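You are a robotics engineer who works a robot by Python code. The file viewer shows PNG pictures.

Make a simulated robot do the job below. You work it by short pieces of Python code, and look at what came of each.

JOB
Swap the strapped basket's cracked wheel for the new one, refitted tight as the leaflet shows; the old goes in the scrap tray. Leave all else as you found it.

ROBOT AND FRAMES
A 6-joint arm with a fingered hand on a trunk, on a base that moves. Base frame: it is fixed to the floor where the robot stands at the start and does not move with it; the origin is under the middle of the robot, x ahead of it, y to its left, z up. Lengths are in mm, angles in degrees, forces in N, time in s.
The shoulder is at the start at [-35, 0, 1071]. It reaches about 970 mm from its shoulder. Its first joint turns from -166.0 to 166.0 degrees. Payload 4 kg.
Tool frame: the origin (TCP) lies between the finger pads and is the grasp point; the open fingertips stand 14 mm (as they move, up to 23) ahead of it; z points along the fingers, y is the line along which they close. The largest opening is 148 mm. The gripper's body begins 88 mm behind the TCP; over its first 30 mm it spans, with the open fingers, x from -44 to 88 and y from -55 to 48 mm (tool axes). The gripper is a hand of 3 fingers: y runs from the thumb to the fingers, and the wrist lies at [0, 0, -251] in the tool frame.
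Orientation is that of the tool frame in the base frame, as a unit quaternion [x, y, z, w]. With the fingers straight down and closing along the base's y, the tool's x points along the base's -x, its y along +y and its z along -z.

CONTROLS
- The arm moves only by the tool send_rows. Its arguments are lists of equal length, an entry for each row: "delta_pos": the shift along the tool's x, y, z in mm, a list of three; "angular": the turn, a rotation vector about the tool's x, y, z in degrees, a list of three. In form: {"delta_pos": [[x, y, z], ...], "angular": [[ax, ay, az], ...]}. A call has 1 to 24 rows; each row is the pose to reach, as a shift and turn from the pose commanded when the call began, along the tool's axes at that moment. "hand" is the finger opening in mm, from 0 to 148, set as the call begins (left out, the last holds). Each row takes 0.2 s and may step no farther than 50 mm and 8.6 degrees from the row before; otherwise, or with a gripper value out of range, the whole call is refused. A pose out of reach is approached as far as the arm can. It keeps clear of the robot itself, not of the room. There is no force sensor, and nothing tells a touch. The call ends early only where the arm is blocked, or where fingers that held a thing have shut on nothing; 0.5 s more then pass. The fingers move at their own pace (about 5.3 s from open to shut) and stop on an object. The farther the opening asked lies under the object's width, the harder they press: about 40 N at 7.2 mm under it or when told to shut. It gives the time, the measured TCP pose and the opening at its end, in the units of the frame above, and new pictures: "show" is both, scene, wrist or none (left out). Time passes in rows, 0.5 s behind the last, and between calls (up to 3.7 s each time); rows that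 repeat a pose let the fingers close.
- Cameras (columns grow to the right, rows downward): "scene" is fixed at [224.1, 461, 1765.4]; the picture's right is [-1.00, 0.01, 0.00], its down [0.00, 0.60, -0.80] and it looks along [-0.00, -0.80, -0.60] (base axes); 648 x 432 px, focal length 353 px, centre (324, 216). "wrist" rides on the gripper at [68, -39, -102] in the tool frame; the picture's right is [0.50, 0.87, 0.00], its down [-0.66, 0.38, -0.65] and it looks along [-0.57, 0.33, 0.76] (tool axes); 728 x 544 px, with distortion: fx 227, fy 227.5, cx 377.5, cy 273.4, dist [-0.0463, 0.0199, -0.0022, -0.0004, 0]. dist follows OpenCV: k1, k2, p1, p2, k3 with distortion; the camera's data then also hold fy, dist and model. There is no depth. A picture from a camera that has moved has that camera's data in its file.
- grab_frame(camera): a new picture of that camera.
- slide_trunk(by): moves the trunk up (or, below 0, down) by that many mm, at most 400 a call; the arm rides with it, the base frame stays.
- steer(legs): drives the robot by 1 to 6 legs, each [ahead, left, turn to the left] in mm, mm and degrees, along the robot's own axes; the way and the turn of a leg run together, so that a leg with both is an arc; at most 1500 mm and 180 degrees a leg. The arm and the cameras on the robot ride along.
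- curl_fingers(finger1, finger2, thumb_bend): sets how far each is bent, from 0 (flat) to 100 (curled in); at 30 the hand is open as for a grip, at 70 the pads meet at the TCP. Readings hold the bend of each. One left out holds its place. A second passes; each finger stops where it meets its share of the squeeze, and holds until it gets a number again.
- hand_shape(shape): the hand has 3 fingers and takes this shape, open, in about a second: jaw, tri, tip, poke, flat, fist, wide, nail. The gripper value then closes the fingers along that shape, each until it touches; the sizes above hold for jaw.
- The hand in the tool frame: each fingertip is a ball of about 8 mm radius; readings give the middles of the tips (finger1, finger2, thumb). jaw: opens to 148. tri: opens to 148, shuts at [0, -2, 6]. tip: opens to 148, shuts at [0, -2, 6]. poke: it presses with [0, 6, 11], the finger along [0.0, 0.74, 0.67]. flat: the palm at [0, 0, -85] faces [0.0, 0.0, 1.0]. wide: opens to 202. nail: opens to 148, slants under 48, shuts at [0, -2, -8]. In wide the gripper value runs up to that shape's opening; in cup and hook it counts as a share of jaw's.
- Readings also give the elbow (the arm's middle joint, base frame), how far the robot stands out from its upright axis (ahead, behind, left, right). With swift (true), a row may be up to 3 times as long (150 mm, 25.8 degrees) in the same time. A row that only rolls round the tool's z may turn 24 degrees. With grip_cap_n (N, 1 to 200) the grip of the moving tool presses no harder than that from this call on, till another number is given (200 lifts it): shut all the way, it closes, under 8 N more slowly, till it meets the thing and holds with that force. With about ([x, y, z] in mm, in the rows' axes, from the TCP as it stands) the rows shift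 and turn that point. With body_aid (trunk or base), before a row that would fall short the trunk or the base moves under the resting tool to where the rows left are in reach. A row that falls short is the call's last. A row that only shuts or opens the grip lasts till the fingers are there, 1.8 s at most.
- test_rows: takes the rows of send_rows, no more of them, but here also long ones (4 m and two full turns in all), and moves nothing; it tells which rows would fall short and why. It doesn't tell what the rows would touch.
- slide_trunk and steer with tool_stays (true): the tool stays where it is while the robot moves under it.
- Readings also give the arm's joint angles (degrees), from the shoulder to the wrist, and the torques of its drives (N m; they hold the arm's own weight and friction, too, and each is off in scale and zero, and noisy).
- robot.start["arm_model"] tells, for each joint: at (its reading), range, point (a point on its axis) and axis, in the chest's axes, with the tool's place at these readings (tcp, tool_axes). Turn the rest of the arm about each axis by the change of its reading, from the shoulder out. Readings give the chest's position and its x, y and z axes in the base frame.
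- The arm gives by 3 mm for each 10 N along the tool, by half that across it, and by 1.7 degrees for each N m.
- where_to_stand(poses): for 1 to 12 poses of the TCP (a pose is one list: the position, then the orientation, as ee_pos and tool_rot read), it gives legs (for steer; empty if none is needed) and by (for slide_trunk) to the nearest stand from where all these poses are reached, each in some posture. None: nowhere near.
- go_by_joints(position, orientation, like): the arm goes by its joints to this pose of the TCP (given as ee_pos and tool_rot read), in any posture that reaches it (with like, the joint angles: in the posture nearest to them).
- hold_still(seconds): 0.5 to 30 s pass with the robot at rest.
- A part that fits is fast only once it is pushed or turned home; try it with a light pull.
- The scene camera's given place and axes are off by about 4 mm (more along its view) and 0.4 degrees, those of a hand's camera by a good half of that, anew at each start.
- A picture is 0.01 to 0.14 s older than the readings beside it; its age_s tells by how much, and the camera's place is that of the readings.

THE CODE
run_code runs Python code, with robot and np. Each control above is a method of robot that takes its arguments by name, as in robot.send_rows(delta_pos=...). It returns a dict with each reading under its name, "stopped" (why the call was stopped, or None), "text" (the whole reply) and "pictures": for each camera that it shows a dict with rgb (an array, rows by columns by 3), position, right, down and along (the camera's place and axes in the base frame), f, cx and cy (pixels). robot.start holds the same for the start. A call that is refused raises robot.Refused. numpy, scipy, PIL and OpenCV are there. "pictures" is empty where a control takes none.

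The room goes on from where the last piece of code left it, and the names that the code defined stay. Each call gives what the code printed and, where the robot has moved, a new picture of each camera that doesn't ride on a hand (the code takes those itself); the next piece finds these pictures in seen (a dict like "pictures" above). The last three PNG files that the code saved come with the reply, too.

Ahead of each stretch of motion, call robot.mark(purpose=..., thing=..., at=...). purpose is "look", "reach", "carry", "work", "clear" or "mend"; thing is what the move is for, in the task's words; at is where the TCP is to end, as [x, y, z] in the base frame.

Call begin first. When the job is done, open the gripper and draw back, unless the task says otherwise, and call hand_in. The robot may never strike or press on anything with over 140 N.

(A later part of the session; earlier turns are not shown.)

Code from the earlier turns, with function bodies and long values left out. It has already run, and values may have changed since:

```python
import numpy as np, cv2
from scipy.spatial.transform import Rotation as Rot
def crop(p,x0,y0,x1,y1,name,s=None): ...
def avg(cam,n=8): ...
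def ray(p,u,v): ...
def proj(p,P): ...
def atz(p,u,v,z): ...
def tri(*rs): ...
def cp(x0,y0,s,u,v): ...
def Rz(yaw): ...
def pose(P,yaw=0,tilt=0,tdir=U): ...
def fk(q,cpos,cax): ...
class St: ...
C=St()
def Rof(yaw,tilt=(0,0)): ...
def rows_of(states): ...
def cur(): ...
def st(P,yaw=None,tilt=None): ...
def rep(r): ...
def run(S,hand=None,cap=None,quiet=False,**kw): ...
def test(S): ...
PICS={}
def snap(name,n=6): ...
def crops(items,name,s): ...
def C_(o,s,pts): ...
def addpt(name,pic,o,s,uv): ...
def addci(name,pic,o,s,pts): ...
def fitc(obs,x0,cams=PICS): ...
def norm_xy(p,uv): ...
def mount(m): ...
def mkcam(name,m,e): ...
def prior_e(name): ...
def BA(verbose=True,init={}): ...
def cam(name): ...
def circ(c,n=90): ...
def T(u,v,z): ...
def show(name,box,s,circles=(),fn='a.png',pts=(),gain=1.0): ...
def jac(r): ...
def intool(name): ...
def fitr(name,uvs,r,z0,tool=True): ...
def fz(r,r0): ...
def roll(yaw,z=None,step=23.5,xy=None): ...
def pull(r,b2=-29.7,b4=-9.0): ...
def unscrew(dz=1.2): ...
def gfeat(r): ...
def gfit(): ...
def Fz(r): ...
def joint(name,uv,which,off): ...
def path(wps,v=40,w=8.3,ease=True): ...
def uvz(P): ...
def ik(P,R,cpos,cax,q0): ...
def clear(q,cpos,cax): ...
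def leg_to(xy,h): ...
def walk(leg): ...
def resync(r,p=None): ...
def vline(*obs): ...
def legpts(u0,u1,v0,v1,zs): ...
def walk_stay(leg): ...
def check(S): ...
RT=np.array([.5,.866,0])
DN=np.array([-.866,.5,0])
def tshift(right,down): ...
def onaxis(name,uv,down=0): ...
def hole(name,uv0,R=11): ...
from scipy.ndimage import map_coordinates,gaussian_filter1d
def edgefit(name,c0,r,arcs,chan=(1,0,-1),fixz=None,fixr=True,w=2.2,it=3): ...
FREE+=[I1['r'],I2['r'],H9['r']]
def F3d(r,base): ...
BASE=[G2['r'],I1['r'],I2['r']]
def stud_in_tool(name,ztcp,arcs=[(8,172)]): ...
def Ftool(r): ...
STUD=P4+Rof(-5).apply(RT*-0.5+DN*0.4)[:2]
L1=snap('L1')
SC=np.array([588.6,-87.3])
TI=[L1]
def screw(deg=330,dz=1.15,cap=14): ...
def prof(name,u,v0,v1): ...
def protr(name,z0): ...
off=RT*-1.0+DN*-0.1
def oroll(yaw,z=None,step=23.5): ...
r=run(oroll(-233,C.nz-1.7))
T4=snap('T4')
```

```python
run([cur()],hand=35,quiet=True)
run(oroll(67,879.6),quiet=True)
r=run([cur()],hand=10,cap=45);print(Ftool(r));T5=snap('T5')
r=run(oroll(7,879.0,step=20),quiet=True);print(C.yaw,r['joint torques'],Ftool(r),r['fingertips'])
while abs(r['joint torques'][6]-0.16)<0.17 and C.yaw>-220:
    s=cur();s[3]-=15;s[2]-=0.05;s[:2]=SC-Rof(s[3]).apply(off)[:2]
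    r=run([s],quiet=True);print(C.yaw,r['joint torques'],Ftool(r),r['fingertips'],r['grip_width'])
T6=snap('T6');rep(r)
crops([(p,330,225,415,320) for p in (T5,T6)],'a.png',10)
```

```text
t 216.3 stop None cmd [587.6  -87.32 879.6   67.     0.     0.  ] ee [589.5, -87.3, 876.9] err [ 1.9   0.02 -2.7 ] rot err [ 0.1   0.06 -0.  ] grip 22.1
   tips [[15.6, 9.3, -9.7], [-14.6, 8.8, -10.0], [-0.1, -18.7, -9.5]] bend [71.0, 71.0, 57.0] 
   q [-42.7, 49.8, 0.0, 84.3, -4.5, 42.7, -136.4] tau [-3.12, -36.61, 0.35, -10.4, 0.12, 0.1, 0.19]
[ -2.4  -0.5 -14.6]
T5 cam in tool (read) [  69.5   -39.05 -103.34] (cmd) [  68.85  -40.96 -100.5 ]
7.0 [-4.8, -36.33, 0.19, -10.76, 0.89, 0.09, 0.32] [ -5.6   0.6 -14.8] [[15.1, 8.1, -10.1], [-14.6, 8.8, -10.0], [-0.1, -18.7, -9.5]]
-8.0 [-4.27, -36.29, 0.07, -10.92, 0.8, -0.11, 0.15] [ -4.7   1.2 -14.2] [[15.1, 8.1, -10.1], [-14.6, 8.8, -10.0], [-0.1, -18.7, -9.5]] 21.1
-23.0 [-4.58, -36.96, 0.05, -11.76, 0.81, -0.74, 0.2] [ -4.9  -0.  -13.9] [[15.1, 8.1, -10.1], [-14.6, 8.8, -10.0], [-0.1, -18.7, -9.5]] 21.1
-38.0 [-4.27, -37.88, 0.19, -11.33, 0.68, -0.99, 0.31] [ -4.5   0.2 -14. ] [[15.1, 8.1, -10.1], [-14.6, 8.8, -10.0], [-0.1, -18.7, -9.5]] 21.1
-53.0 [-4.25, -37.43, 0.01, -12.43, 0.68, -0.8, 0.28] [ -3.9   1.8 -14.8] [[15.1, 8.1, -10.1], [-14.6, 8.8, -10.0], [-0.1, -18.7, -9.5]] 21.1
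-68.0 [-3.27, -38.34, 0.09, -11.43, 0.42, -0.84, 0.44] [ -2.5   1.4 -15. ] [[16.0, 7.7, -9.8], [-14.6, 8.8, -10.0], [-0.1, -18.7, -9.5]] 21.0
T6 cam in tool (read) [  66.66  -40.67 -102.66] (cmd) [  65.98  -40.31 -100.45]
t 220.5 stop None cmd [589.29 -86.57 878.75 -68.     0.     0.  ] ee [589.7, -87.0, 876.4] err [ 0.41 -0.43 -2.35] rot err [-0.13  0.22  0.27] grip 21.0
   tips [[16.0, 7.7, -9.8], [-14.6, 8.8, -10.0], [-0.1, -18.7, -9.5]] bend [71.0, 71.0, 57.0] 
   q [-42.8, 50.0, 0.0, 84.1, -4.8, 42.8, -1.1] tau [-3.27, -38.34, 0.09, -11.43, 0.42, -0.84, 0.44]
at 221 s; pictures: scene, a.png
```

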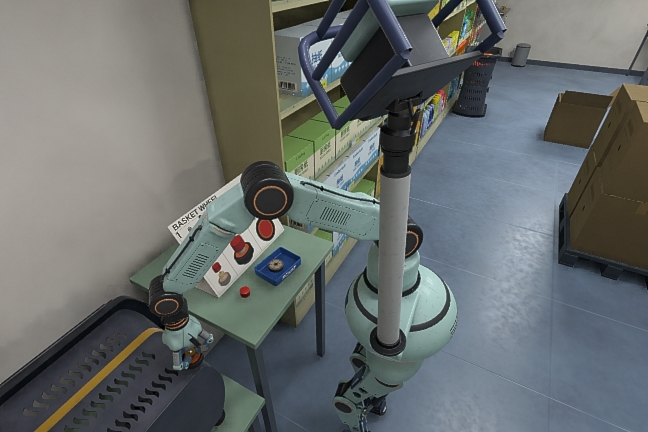

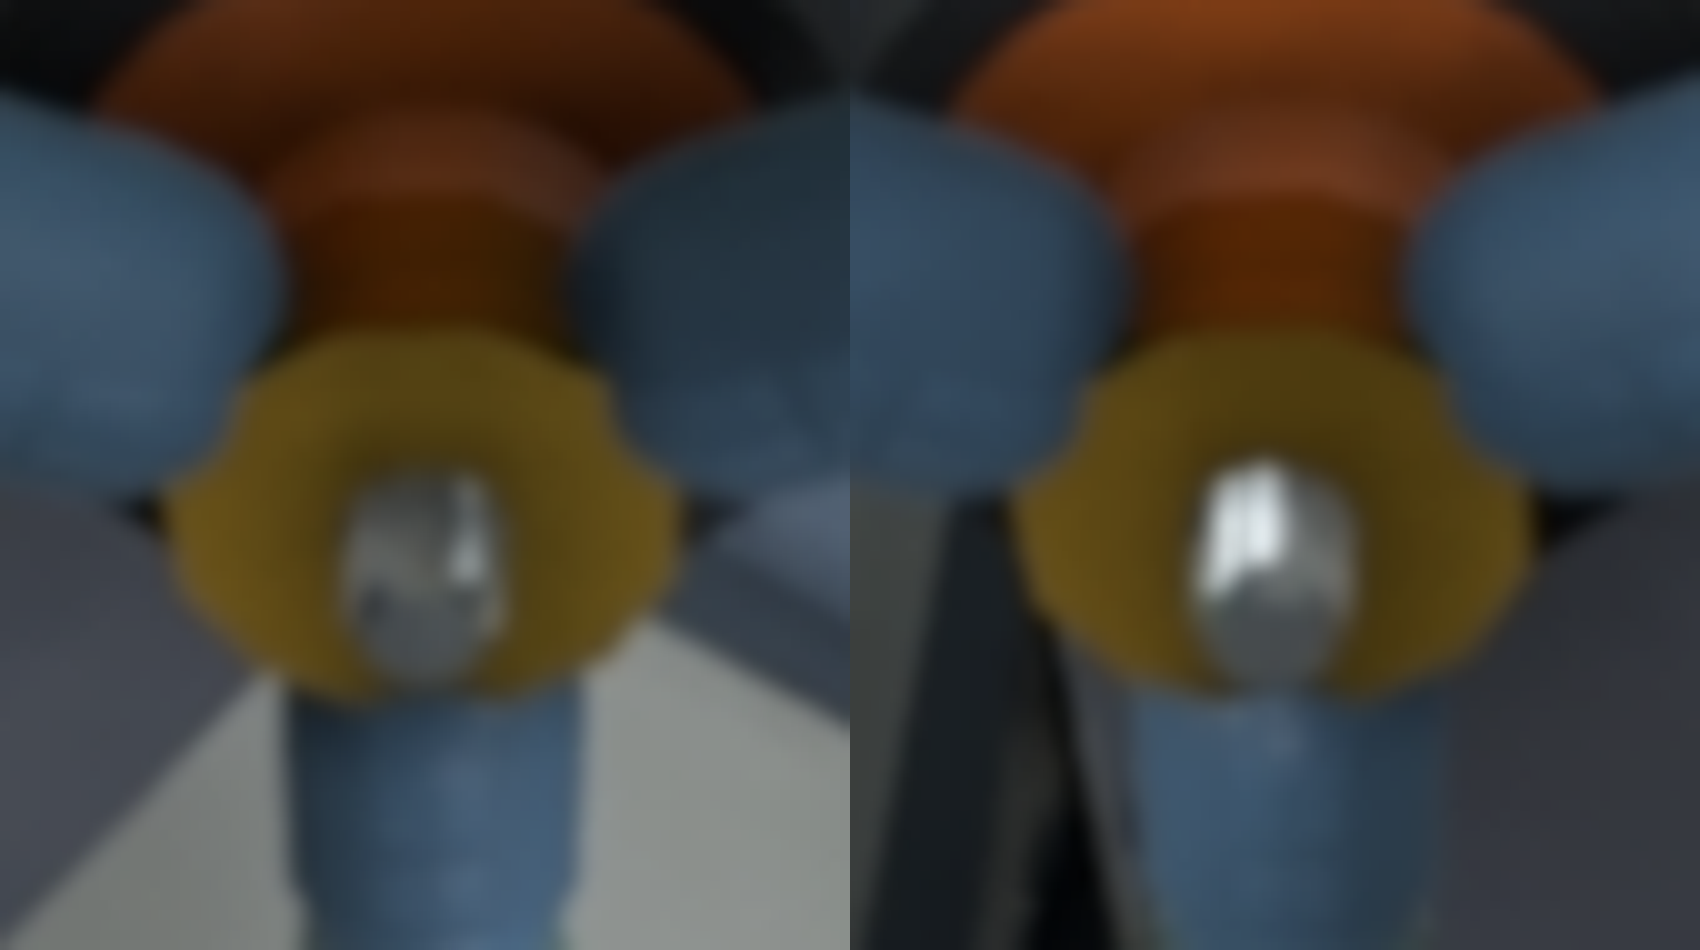

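```python
TT=[T6];best=0
for i in range(6):
    s=cur();s[3]-=7;s[2]=max(875.0,s[2]-2);s[:2]=SC-Rof(s[3]).apply(off)[:2]
    r=run([s],quiet=True);tq=r['joint torques'][6]-0.16
    e=np.degrees((Rot.from_quat(r['tool_rot'])*Rof(C.yaw).inv()).as_rotvec())
    print(C.yaw,'torque %.2f'%tq,'lag',e,Ftool(r),r['fingertips'],r['grip_width']);TT.append(avg('wrist',4))
    if tq>0.85 or tq<best-0.15: break
    best=max(best,tq)
crops([(p,335,230,410,310) for p in TT[-4:]],'a.png',6)
```

```text
-75.0 torque 0.14 lag [-0.32 -0.04  0.37] [ -3.7   2.2 -12.5] [[15.0, 8.0, -9.7], [-14.6, 8.8, -10.0], [-0.1, -18.7, -9.5]] 21.1
-82.0 torque 0.39 lag [-0.08 -0.09  0.35] [-5.1  3.6 -5.9] [[16.2, 7.1, -10.5], [-14.6, 8.8, -10.0], [-0.1, -18.7, -9.5]] 21.1
-89.0 torque 0.49 lag [-0.24 -0.41  0.94] [-4.9  4.3 -6.3] [[16.2, 7.1, -10.5], [-14.6, 8.8, -10.0], [-0.1, -18.7, -9.5]] 21.2
-96.0 torque 0.52 lag [-0.35 -0.47  0.89] [-4.4  5.2 -6.5] [[16.2, 7.1, -10.5], [-15.4, 9.9, -9.9], [-0.1, -18.7, -9.5]] 21.2
-103.0 torque 0.68 lag [-0.4  -0.61  1.07] [-3.6  6.8 -7.1] [[17.2, 5.6, -10.2], [-15.4, 9.9, -9.9], [-0.1, -18.7, -9.5]] 21.3
-110.0 torque 0.81 lag [-0.4  -0.42  1.36] [-3.3  6.6 -3.7] [[17.2, 5.6, -10.2], [-15.4, 10.6, -9.8], [-0.1, -18.7, -9.5]] 21.3
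at 224 s; pictures: scene, a.png
```

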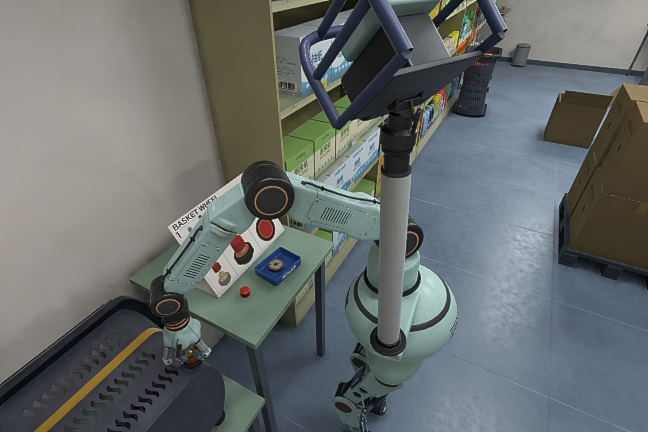

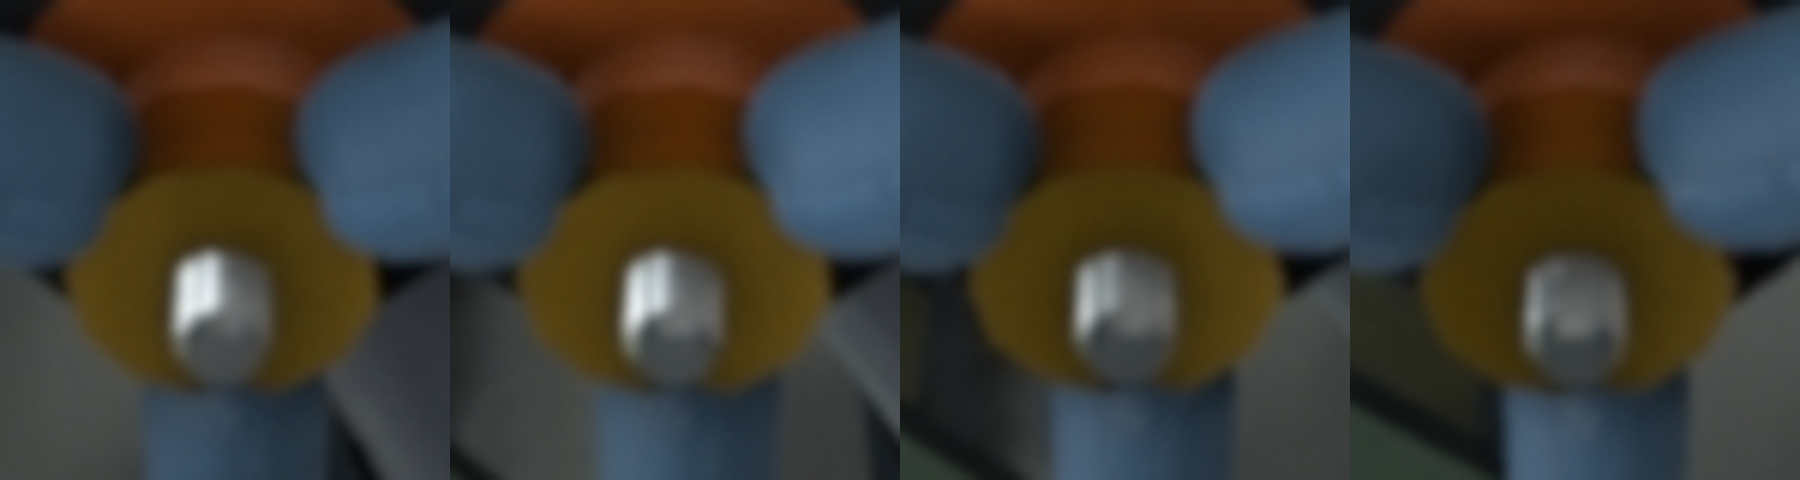

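```python
s=cur();s[3]-=8;s[:2]=SC-Rof(s[3]).apply(off)[:2]
r=run([s]);T7=snap('T7');print('torque',r['joint torques'][6]-0.16)
robot.mark(purpose='clear',thing='brass nut',at=[*SC,910])
run([cur()],hand=46,quiet=True)
r=run([st([*SC,z]) for z in (880,890,902,910)]);T8=snap('T8');BASE.append(r)
CP,res=tri(ray(cam('A8'),*cp(290,150,7,602,583)),ray(cam('G1'),*cp(0,0,2,646,674)));print(CP,res)
CP=atz(cam('A8'),*cp(290,150,7,602,583),820)[:2];print(CP)
print(protr('T8',17.5),protr('B1',32.3))
show('T8',(310,170,440,300),8,[np.r_[STUD,871.2,22.2],np.r_[STUD,892.7,13.45],np.r_[STUD,880.5,13.3]],gain=1.4)
```

```text
t 224.6 stop None cmd [ 589.6   -87.37  875.   -118.      0.      0.  ] ee [590.2, -85.9, 876.3] err [0.6  1.47 1.3 ] rot err [-0.69 -0.41  0.93] grip 21.2
   tips [[15.0, 3.6, -10.2], [-15.1, 11.4, -10.9], [0.1, -16.7, -10.6]] bend [72.0, 70.0, 58.0] 
   q [-43.1, 50.1, 0.0, 84.2, -5.7, 42.3, 49.2] tau [-0.29, -29.58, 0.15, -7.64, 0.48, 0.22, 1.05]
T7 cam in tool (read) [  65.9   -39.36 -101.86] (cmd) [  67.54  -41.81 -102.2 ]
torque 0.89
t 227.9 stop None cmd [ 588.6  -87.3  910.  -118.     0.     0. ] ee [589.6, -86.8, 910.1] err [1.  0.5 0.1] rot err [0.14 0.22 0.01] grip 48.3
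   tips [[27.5, 15.8, -8.2], [-26.8, 15.9, -8.5], [0.2, -30.9, -8.7]] bend [61.0, 61.0, 49.0] 
   q [-42.9, 46.6, 0.0, 84.4, -4.1, 45.8, 48.6] tau [-2.26, -28.55, 0.06, -6.99, 0.02, -0.54, 0.25]
T8 cam in tool (read) [  67.03  -38.91 -103.6 ] (cmd) [  67.9  -37.8 -103.9]
[ 496.87 -369.36  815.7 ] [1.6, 1.6]
[ 497.54 -369.01]
(array([-0.13, -0.02, 17.5 , 13.21,  0.23]), np.float64(8.79)) (array([-0.1 , -0.36, 32.3 , 13.35,  0.13]), np.float64(8.47))
a.png T8 (310, 170, 440, 300) 8
at 228 s; pictures: scene, a.png
```

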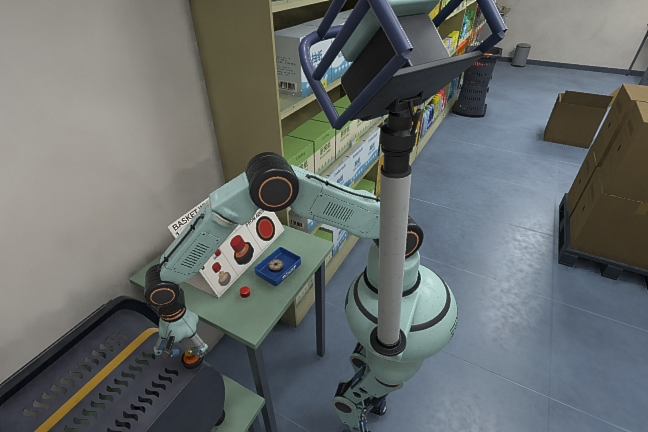

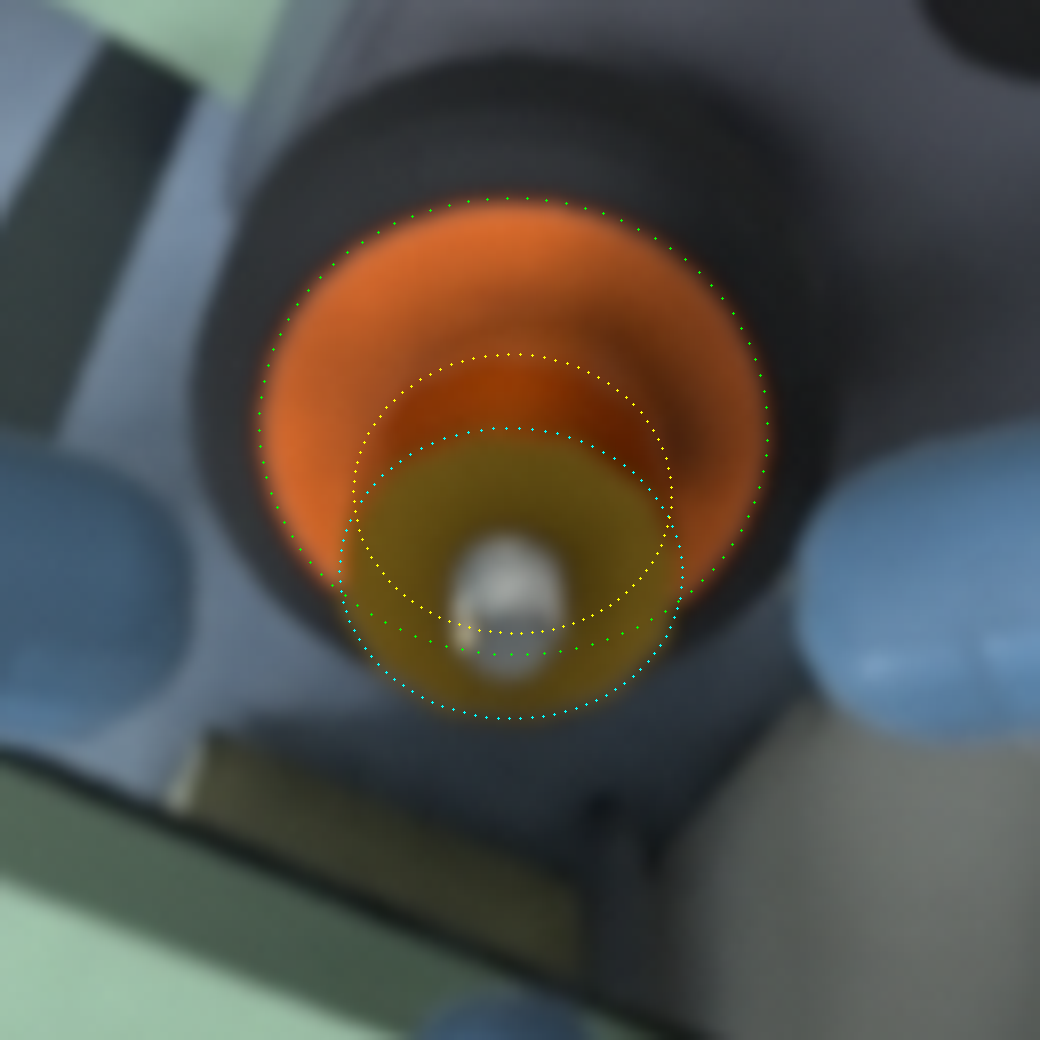

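```python
robot.mark(purpose='reach',thing='red cap on the table',at=[*CP,801.5])
S=path([st([576,-125,913]),st([*(CP+[6,18]),862]),st([*CP,826])],v=[30,42,20]);print(len(S))
r=run(S);M1=snap('M1');FREE.append(r);gfit()
print(edgefit('M1',[0,0,6.5],18.3,[(170,370)],chan=(1,-1,0),fixz=6.5,w=3),edgefit('M1',[0,0,6.5],18.3,[(170,370)],chan=(1,-1,0),w=3))
print('ref',edgefit('A3',[0,0,-7.6],18.3,[(170,370)],chan=(1,-1,0),fixz=-7.6,w=3))
show('M1',(290,180,460,330),7,[np.r_[CP,819.6,18.3],np.r_[CP,799.6,18.3]],gain=1.4)
```

```text
12
t 230.8 stop None cmd [ 497.54 -369.01  826.   -118.      0.      0.  ] ee [498.7, -369.2, 825.8] err [ 1.16 -0.19 -0.2 ] rot err [0.14 0.22 0.01] grip 48.3
   tips [[27.5, 15.8, -8.2], [-26.8, 15.9, -8.5], [0.2, -30.9, -8.7]] bend [61.0, 61.0, 49.0] 
   q [-12.4, 44.9, 0.0, 107.7, -2.1, 23.2, 17.2] tau [-1.26, -25.28, 0.03, -5.05, -0.04, -0.32, 0.17]
M1 cam in tool (read) [  67.31  -38.6  -102.71] (cmd) [  67.65  -37.03 -102.7 ]
[-1.67 -0.02  6.5  17.95  0.04] [-1.74  1.51  8.61 18.3   0.04]
ref [-0.38 -0.55 -7.6  17.98  0.09]
a.png M1 (290, 180, 460, 330) 7
at 231 s; pictures: scene, a.png
```

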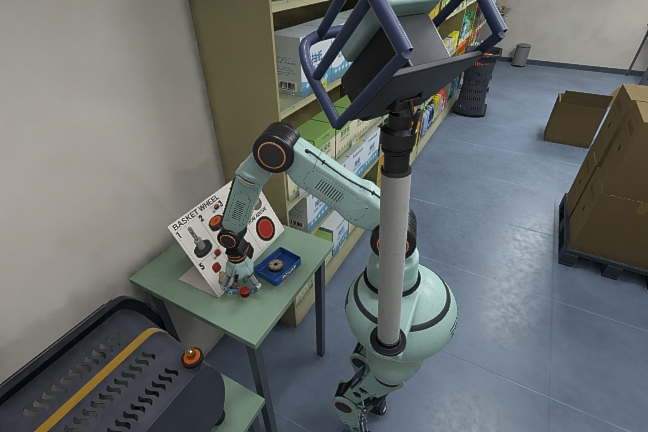

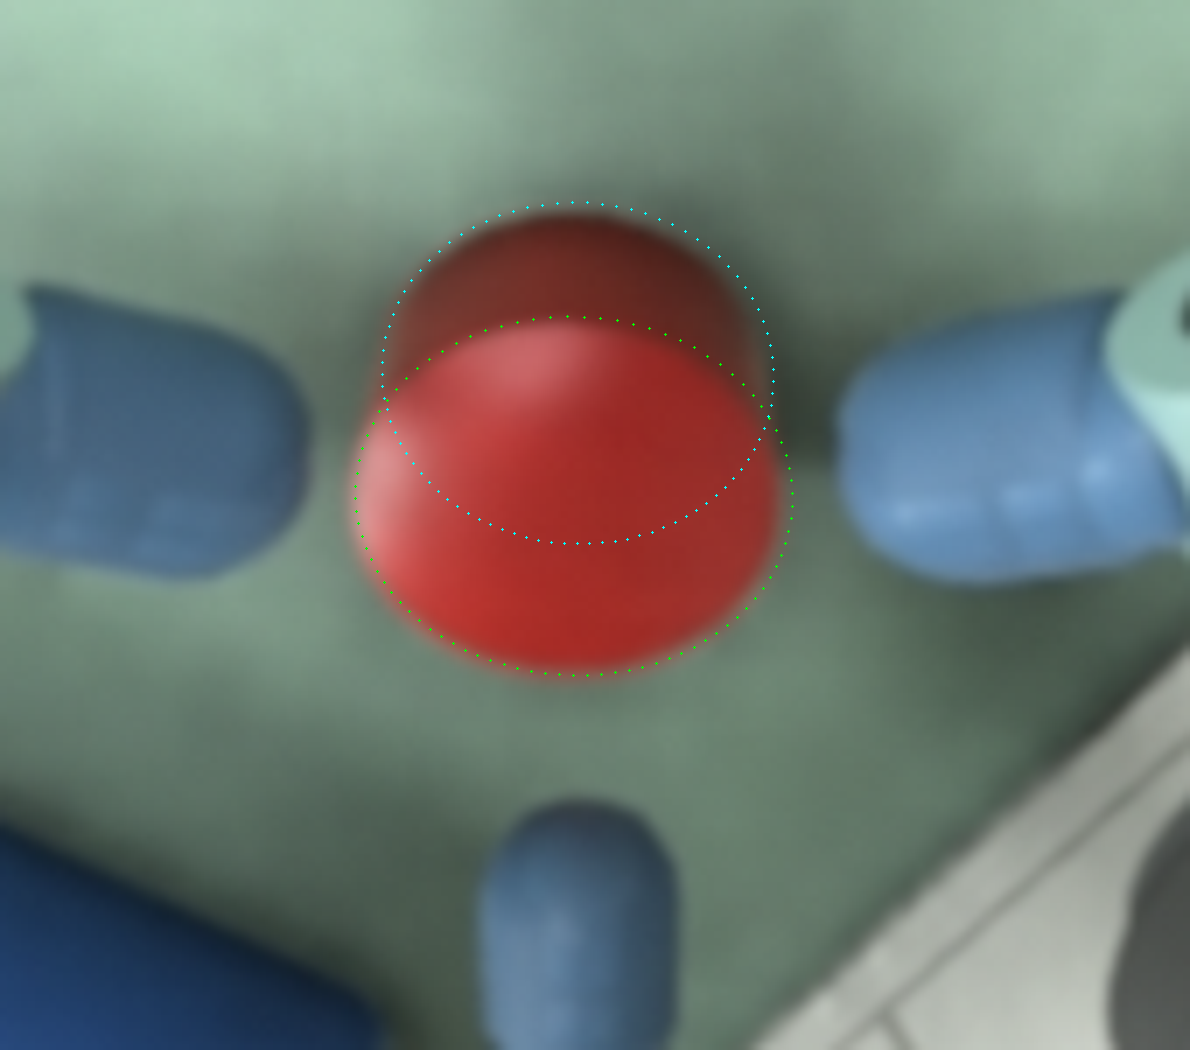

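```python
CP2=CP+tshift(-0.3,0)
r=run([st([*CP2,z]) for z in (820,811,805,802)]);print('Fz',Fz(r));M2=snap('M2')
r=run([cur()],hand=24,cap=28);print('Fz',Fz(r));M3=snap('M3')
robot.mark(purpose='carry',thing='red cap: onto the nut',at=[*SC,884])
r=run([st([*CP2,z]) for z in (806,815,826)]);M4=snap('M4')
def capfit(n,z): return edgefit(n,[0,0,z],17.97,[(185,250),(290,355)],chan=(1,-1,0),fixz=z,w=3),edgefit(n,[0,0,z],17.97,[(185,250),(290,355)],chan=(1,-1,0),w=3),edgefit(n,[0,0,z+19],17.97,[(66,116)],chan=(1,-1,0),fixz=z+19,w=3)
for n in('M2','M3','M4'): print(n,*capfit(n,-17.5))
crops([(M2,315,220,430,335),(M3,315,220,430,335),(M4,315,220,430,335)],'a.png',5)
```

```text
t 231.8 stop None cmd [ 497.24 -369.02  802.   -118.      0.      0.  ] ee [497.6, -369.9, 802.2] err [ 0.36 -0.88  0.2 ] rot err [0.14 0.22 0.01] grip 48.3
   tips [[27.5, 15.8, -8.2], [-26.8, 15.9, -8.5], [0.2, -30.9, -8.7]] bend [61.0, 61.0, 49.0] 
   q [-12.3, 48.0, 0.0, 106.8, -2.3, 20.9, 17.4] tau [-1.0, -26.47, 0.22, -4.06, -0.02, -0.55, 0.21]
Fz 0.9
M2 cam in tool (read) [  68.99  -39.25 -100.6 ] (cmd) [  68.34  -38.08 -101.  ]
t 232.8 stop None cmd [ 497.24 -369.02  802.   -118.      0.      0.  ] ee [497.6, -369.8, 802.4] err [ 0.36 -0.78  0.4 ] rot err [0.1  0.06 0.01] grip 31.0
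   tips [[20.4, 11.3, -10.2], [-19.3, 11.1, -8.7], [0.0, -23.8, -9.0]] bend [67.0, 68.0, 55.0] 
   q [-12.3, 48.0, 0.0, 106.8, -2.3, 20.9, 17.4] tau [-1.12, -25.88, 0.03, -4.66, -0.03, -0.41, 0.16]
Fz 0.2
M3 cam in tool (read) [  68.92  -39.02 -100.66] (cmd) [  68.3   -38.17 -101.2 ]
t 233.8 stop None cmd [ 497.24 -369.02  826.   -118.      0.      0.  ] ee [497.0, -368.8, 825.0] err [-0.24  0.22 -1.  ] rot err [0.1  0.06 0.01] grip 30.6
   tips [[20.4, 11.3, -10.2], [-19.3, 11.1, -8.7], [-0.2, -22.2, -9.1]] bend [67.0, 68.0, 55.0] 
   q [-12.3, 44.6, 0.0, 108.1, -2.1, 22.9, 17.2] tau [-1.27, -24.92, 0.25, -5.14, 0.06, -0.31, 0.05]
M4 cam in tool (read) [  67.47  -38.36 -104.26] (cmd) [  67.44  -38.51 -103.4 ]
M2 [ -0.81   0.47 -17.5   18.04   0.11] [ -0.8    0.15 -17.83  17.97   0.11] [-0.95  0.33  1.5  18.44  0.04]
M3 [ -0.16   2.85 -17.5   18.34   0.15] [ -0.12   1.11 -19.28  17.97   0.14] [-0.21  0.56  1.5  17.2   0.03]
M4 [ -0.12   2.69 -17.5   18.38   0.1 ] [ -0.08   0.86 -19.4   17.97   0.1 ] [-0.06  1.01  1.5  17.71  0.03]
at 234 s; pictures: scene, a.png
```

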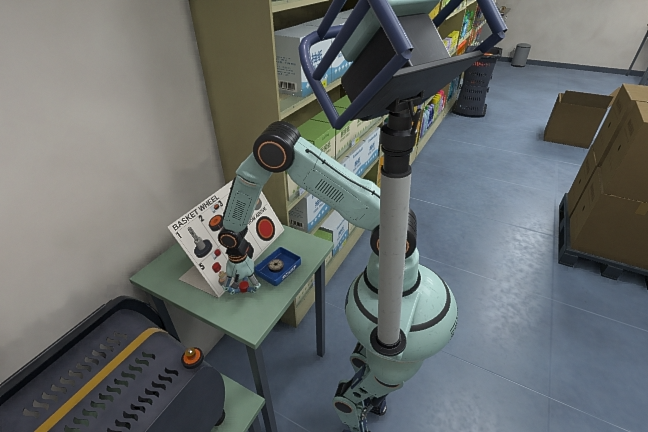

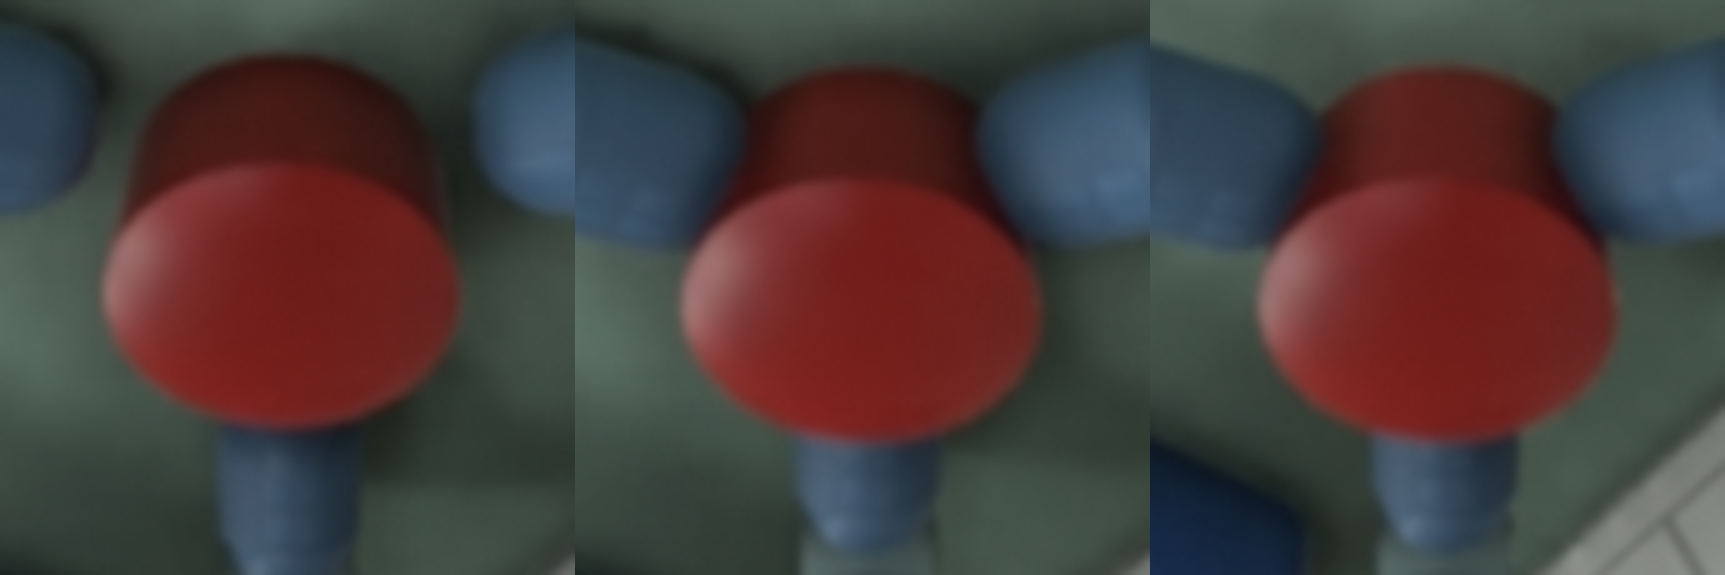

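```python
print('T8 hub',stud_in_tool('T8',910,[(-30,210)]))
R0_=SC+tshift(0.0,-0.7)
S=path([st([*(CP2+[2,10]),862]),st([520,-290,908]),st([580,-118,917]),st([*R0_,909]),st([*R0_,897.5])],v=[22,38,42,16,7]);print(len(S))
r=run(S);N1=snap('N1');print('Fz',Fz(r),Ftool(r),stud_in_tool('N1',897.5,[(15,165)]),*capfit('N1',-19.4));BASE.append(r)
show('N1',(310,185,440,320),8,[np.r_[STUD,871.2,22.2]],gain=1.4)
```

```text
T8 hub [ 0.1  -0.01 38.8  22.08  0.04] [ 0.09  0.43 39.58 22.2   0.04]
T8 hub [ 0.1  -0.01]
14
t 237.1 stop None cmd [ 588.58  -86.6   897.5  -118.      0.      0.  ] ee [588.9, -87.0, 897.5] err [ 0.32 -0.4   0.  ] rot err [0.1  0.06 0.01] grip 30.3
   tips [[20.4, 11.3, -10.2], [-19.1, 11.6, -9.0], [0.3, -23.3, -8.2]] bend [68.0, 67.0, 55.0] 
   q [-42.9, 47.9, 0.0, 84.3, -4.2, 44.6, 48.7] tau [-2.22, -28.59, -0.03, -7.24, -0.01, -0.52, 0.12]
N1 cam in tool (read) [  68.14  -39.85 -102.76] (cmd) [  67.83  -39.21 -102.9 ]
N1 hub [ 0.24  0.64 26.3  22.    0.03] [ 0.23  1.38 27.5  22.2   0.03]
Fz -0.3 [-0.1  0.2  0.6] [0.24 0.64] [ -0.34   1.23 -19.4   17.91   0.17] [ -0.34   1.41 -19.18  17.97   0.17] [-0.38  3.58 -0.4  21.13  0.6 ]
a.png N1 (310, 185, 440, 320) 8
at 237 s; pictures: scene, a.png
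```

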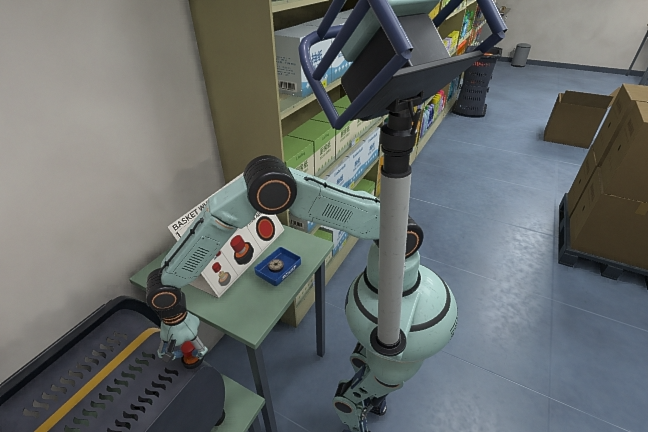

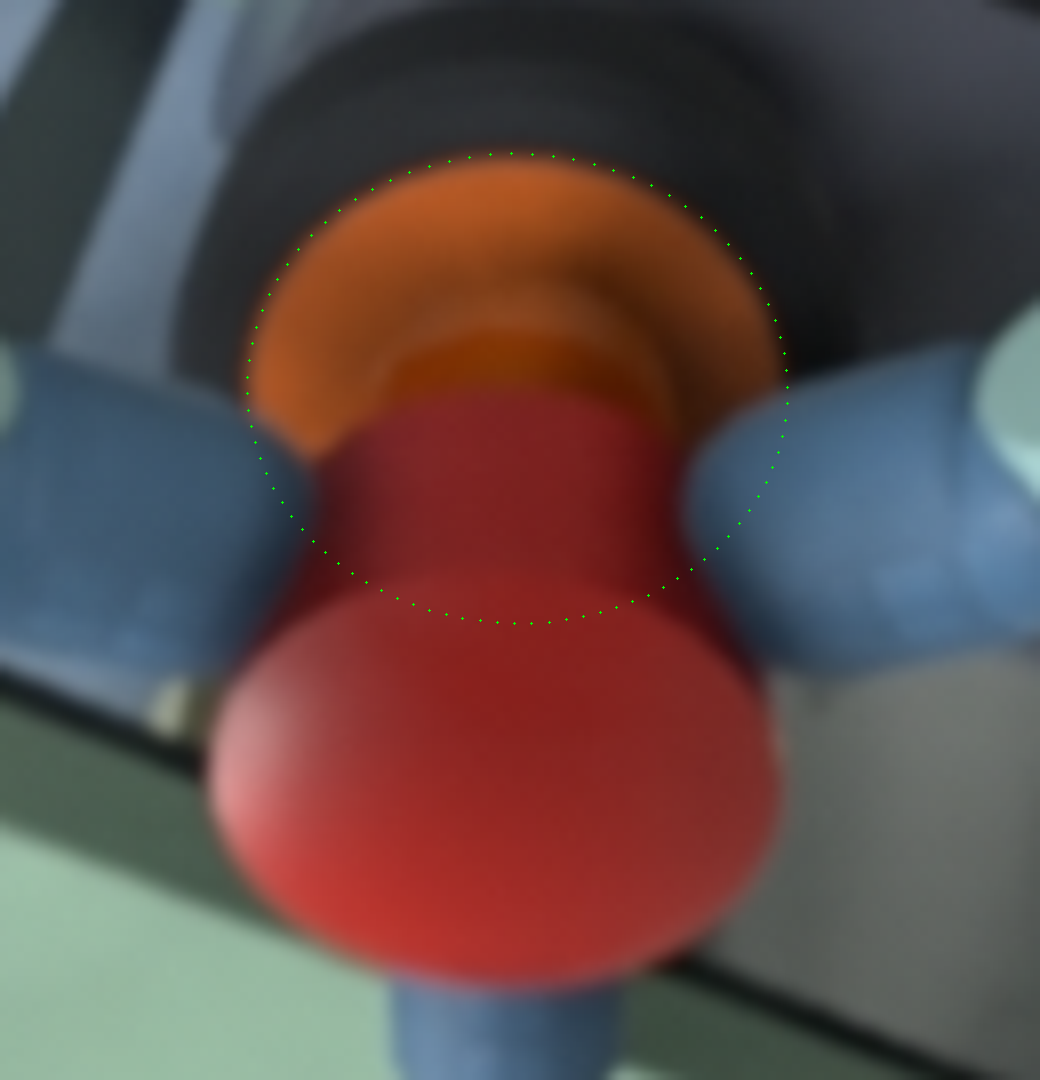

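```python
R1_=R0_+tshift(0.35,-0.2)
robot.mark(purpose='work',thing='red cap: press it home',at=[*R1_,880])
r=run([st([*R1_,z]) for z in (896,894,892,890)]);print('Fz',Fz(r),Ftool(r));N2=snap('N2')
if Fz(r)>-4:
    r=run([st([*R1_,z]) for z in (888,886,884,882)]);print('Fz',Fz(r),Ftool(r));N2=snap('N2')
def hubtop(n):
    a=PICS[n]['rgb']@np.array([1,0,-1.]);v=np.arange(185,240,.1);y=np.mean([map_coordinates(a,[v,np.full_like(v,u)],order=1) for u in(371,373,375)],0)
    g=gaussian_filter1d(y,6,order=1);i=np.argmax(g>0.6*g.max());g=g*(np.abs(v-v[i])<3);g=np.clip(g-.5*g.max(),0,None);return (g@v)/g.sum()
def capheight(n,down=1.0):
    c=edgefit(n,[0,0,-19.4],17.97,[(185,250),(290,355)],chan=(1,-1,0),w=3.5)
    uv=proj(intool(n),RT*c[0]+DN*c[1]+[0,0,c[2]])[0]
    zc=onaxis(n,uv,down)[1];zh=onaxis(n,(373,hubtop(n)),down-22.1)[1];return 'cap top over wheel',round(zh-zc,1),c,zh
print(capheight('N1'),capheight('N2'),'original',C.cis['captop'][2]-C.cis['hub'][2])
crops([(N1,315,190,435,320),(N2,315,190,435,320)],'a.png',7)
```

```text
t 238.2 stop None cmd [ 588.92  -86.39  890.   -118.      0.      0.  ] ee [588.9, -85.4, 890.5] err [-0.02  0.99  0.5 ] rot err [0.14 0.22 0.01] grip 30.3
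   tips [[20.4, 11.3, -10.2], [-19.1, 11.6, -9.0], [0.3, -23.3, -8.2]] bend [68.0, 67.0, 55.0] 
   q [-42.9, 48.8, 0.0, 84.1, -4.2, 44.0, 48.7] tau [-2.14, -29.03, 0.4, -6.63, 0.03, -0.54, 0.15]
Fz -0.2 [0.  0.3 0.4]
N2 cam in tool (read) [  66.15  -38.21 -102.11] (cmd) [  66.98  -38.24 -102.8 ]
t 239.2 stop None cmd [ 588.92  -86.39  882.   -118.      0.      0.  ] ee [589.3, -86.9, 887.6] err [ 0.38 -0.51  5.6 ] rot err [ 0.22 -0.14 -0.15] grip 30.0
   tips [[20.4, 11.3, -10.2], [-19.1, 11.6, -9.0], [-0.1, -21.7, -8.9]] bend [68.0, 67.0, 55.0] 
   q [-42.8, 49.3, 0.0, 84.0, -4.2, 43.5, 48.7] tau [-2.1, -22.91, 0.23, -5.08, -0.01, -1.28, 0.17]
Fz -10.0 [-2.8  1.2 12.1]
N2 cam in tool (read) [  67.65  -38.65 -101.81] (cmd) [  67.03  -37.93 -107.7 ]
('cap top over wheel', np.float64(46.6), array([ -0.34,   1.41, -19.18,  17.97,   0.17]), np.float64(26.98)) ('cap top over wheel', np.float64(35.8), array([ -0.26,   1.56, -19.36,  17.97,   0.14]), np.float64(15.81)) original 31.00223452056946
at 239 s; pictures: scene, a.png
```

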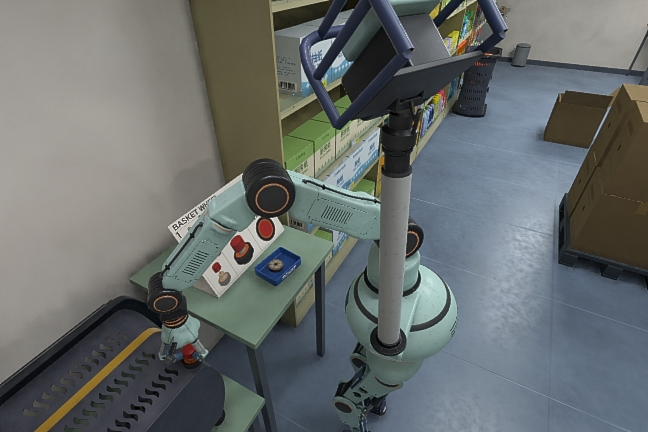

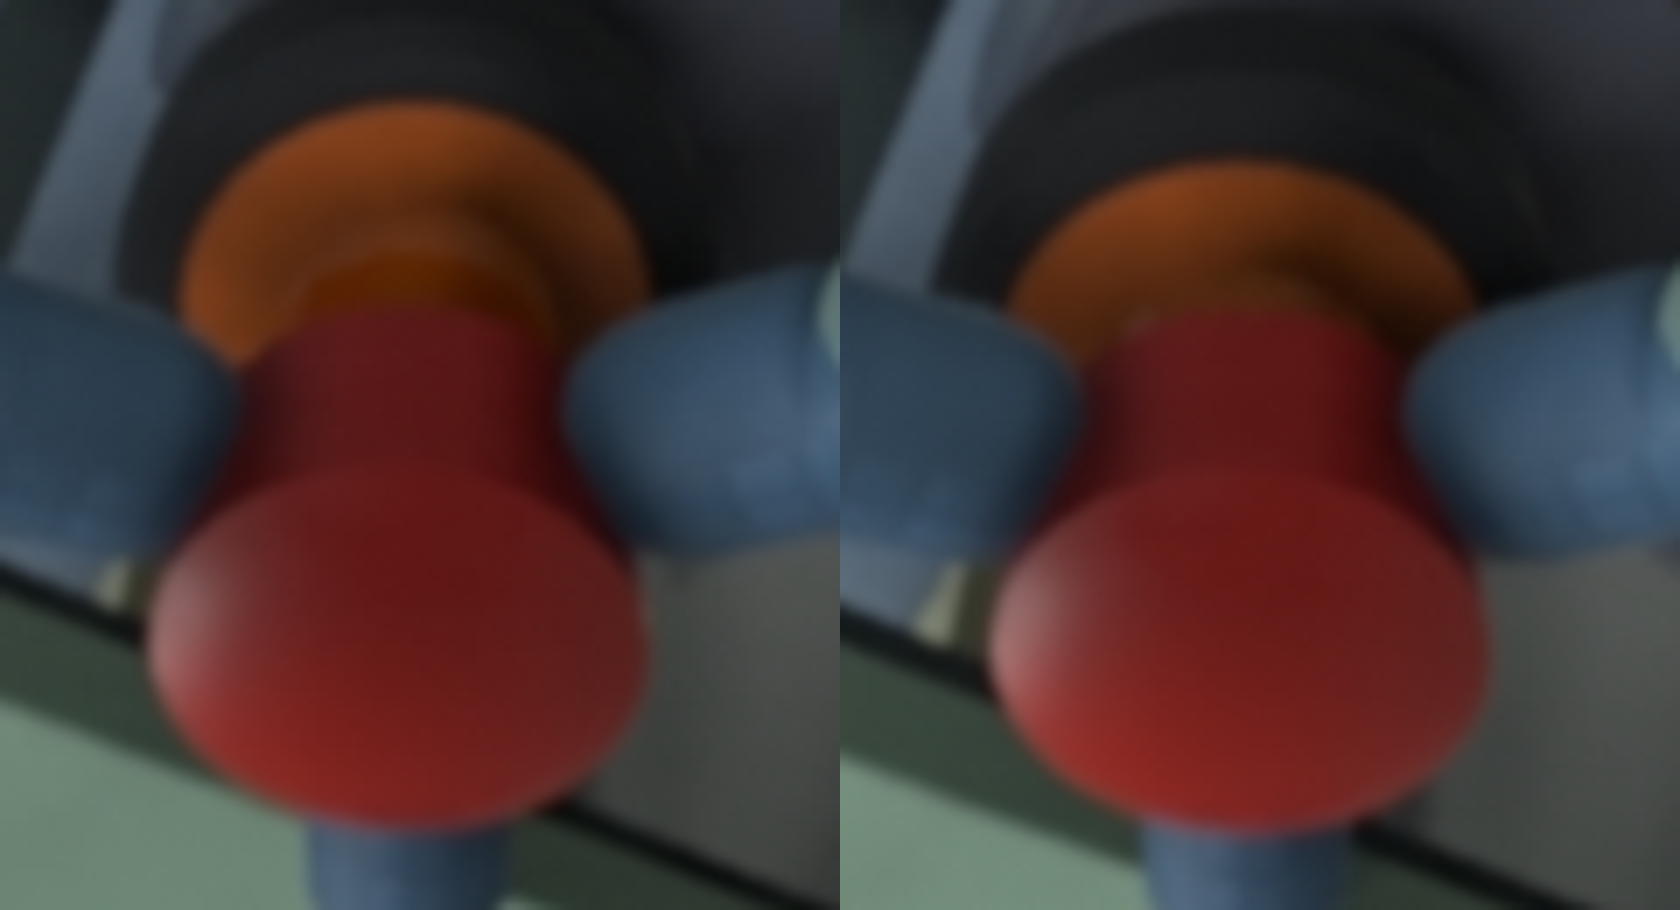

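```python
R2_=R1_+tshift(-0.3,0.15)
r=run([st([*R2_,z]) for z in (880,878,876)]);print('Fz',Fz(r),Ftool(r));N3=snap('N3');print(capheight('N3'))
crops([(N2,315,190,435,320),(N3,315,190,435,320)],'a.png',7)
```

```text
t 240.0 stop None cmd [ 588.62  -86.55  876.   -118.      0.      0.  ] ee [588.3, -87.6, 881.0] err [-0.32 -1.05  5.  ] rot err [ 0.22 -0.14 -0.15] grip 30.3
   tips [[19.3, 12.1, -8.9], [-19.1, 11.6, -9.0], [-0.1, -21.7, -8.9]] bend [68.0, 67.0, 55.0] 
   q [-42.8, 49.7, 0.0, 84.0, -4.3, 43.0, 48.8] tau [-3.25, -18.5, 0.35, -3.63, 0.31, -1.8, 0.22]
Fz -17.3 [-4.2  3.7 20.6]
N3 cam in tool (read) [  69.    -38.91 -104.11] (cmd) [  67.56  -38.55 -109.4 ]
('cap top over wheel', np.float64(32.4), array([ -0.2 ,   1.  , -20.18,  17.97,   0.07]), np.float64(12.27))
at 240 s; pictures: scene, a.png
```

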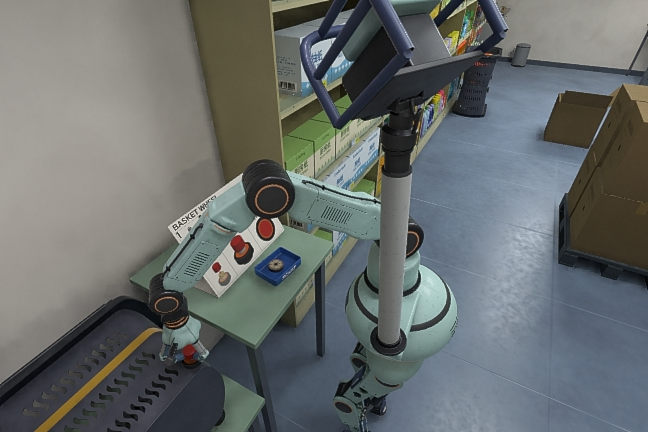

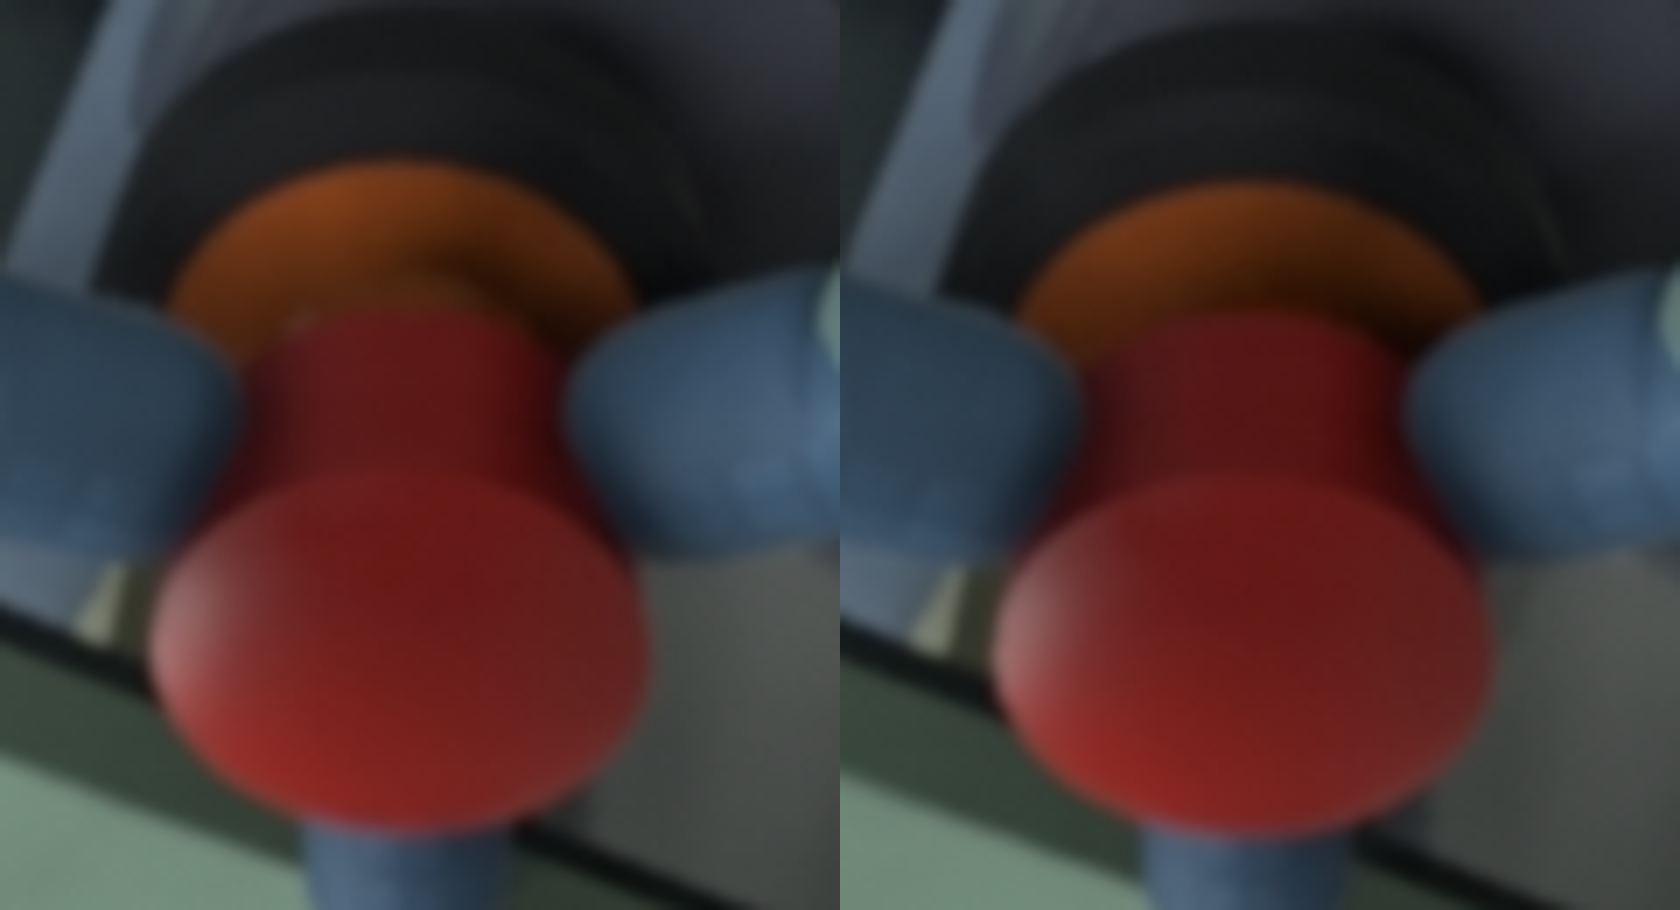

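```python
c=edgefit('A3',[0,0,-7.6],17.97,[(185,250),(290,355)],chan=(1,-1,0),w=3);uv=proj(intool('A3'),RT*c[0]+DN*c[1]+[0,0,c[2]])[0]
print('original by the same method',onaxis('A3',cp(290,170,7,585,230),-0.5-22.1)[1]-onaxis('A3',uv,-0.5)[1])
R3_=R2_+tshift(-0.4,0.3)
r=run([st([*R3_,z]) for z in (874.3,872.6)]);print('Fz',Fz(r),Ftool(r));N4=snap('N4');print(capheight('N4'))
```

```text
original by the same method 34.0
t 240.7 stop None cmd [ 588.23  -86.86  872.6  -118.      0.      0.  ] ee [588.3, -87.6, 880.6] err [ 0.07 -0.74  8.  ] rot err [ 0.28 -0.24 -0.15] grip 31.2
   tips [[19.3, 12.1, -8.9], [-20.1, 11.5, -9.0], [0.1, -21.7, -10.0]] bend [68.0, 67.0, 55.0] 
   q [-42.8, 49.7, 0.0, 84.1, -4.4, 42.8, 48.8] tau [-3.51, -14.89, 0.28, -2.14, 0.6, -1.56, 0.15]
Fz -23.4 [-2.9  4.9 25.9]
N4 cam in tool (read) [  67.85  -39.35 -102.24] (cmd) [  66.71  -38.9  -110.6 ]
('cap top over wheel', np.float64(32.5), array([ -0.15,   1.08, -20.54,  17.97,   0.07]), np.float64(11.85))
at 241 s; pictures: scene
```

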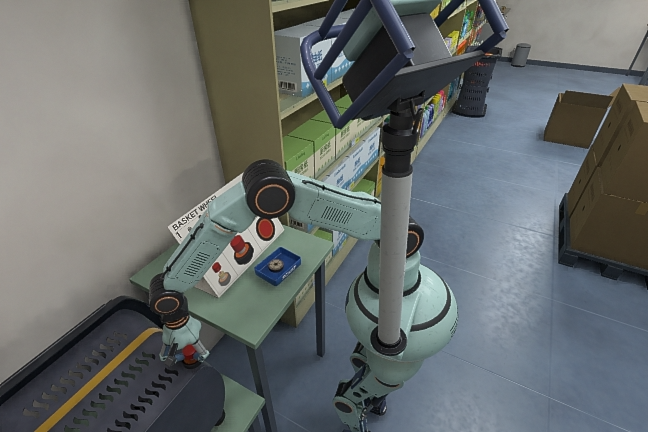

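```python
robot.mark(purpose='work',thing='red cap: try it with a light pull',at=[*R2_,885])
r=run([st([*R2_,z]) for z in (877,881.5,884.0)]);print('Fz',Fz(r),Ftool(r))
z=884.0
while Fz(r)<2.5 and z<886.5:
    z+=1.0;r=run([st([*R2_,z])],quiet=True);print(z,'Fz',Fz(r),Ftool(r))
N5=snap('N5');print(capheight('N5'))
crops([(N4,315,190,435,320),(N5,315,190,435,320)],'a.png',7)
```

```text
t 241.5 stop None cmd [ 588.62  -86.55  884.   -118.      0.      0.  ] ee [588.3, -87.8, 881.3] err [-0.32 -1.25 -2.7 ] rot err [ 0.2   0.12 -0.25] grip 30.3
   tips [[19.1, 10.9, -10.1], [-19.9, 10.9, -9.3], [-0.1, -23.0, -8.7]] bend [68.0, 67.0, 55.0] 
   q [-42.7, 49.5, 0.0, 84.1, -4.2, 43.3, 48.8] tau [-3.97, -31.12, 0.26, -8.51, 0.47, -0.69, 0.08]
Fz 3.9 [ 0.2  3.  -3.7]
N5 cam in tool (read) [  67.68  -38.54 -103.93] (cmd) [  66.37  -37.58 -101.5 ]
('cap top over wheel', np.float64(32.8), array([ -0.23,   0.95, -19.83,  17.97,   0.1 ]), np.float64(12.99))
at 242 s; pictures: scene, a.png
```

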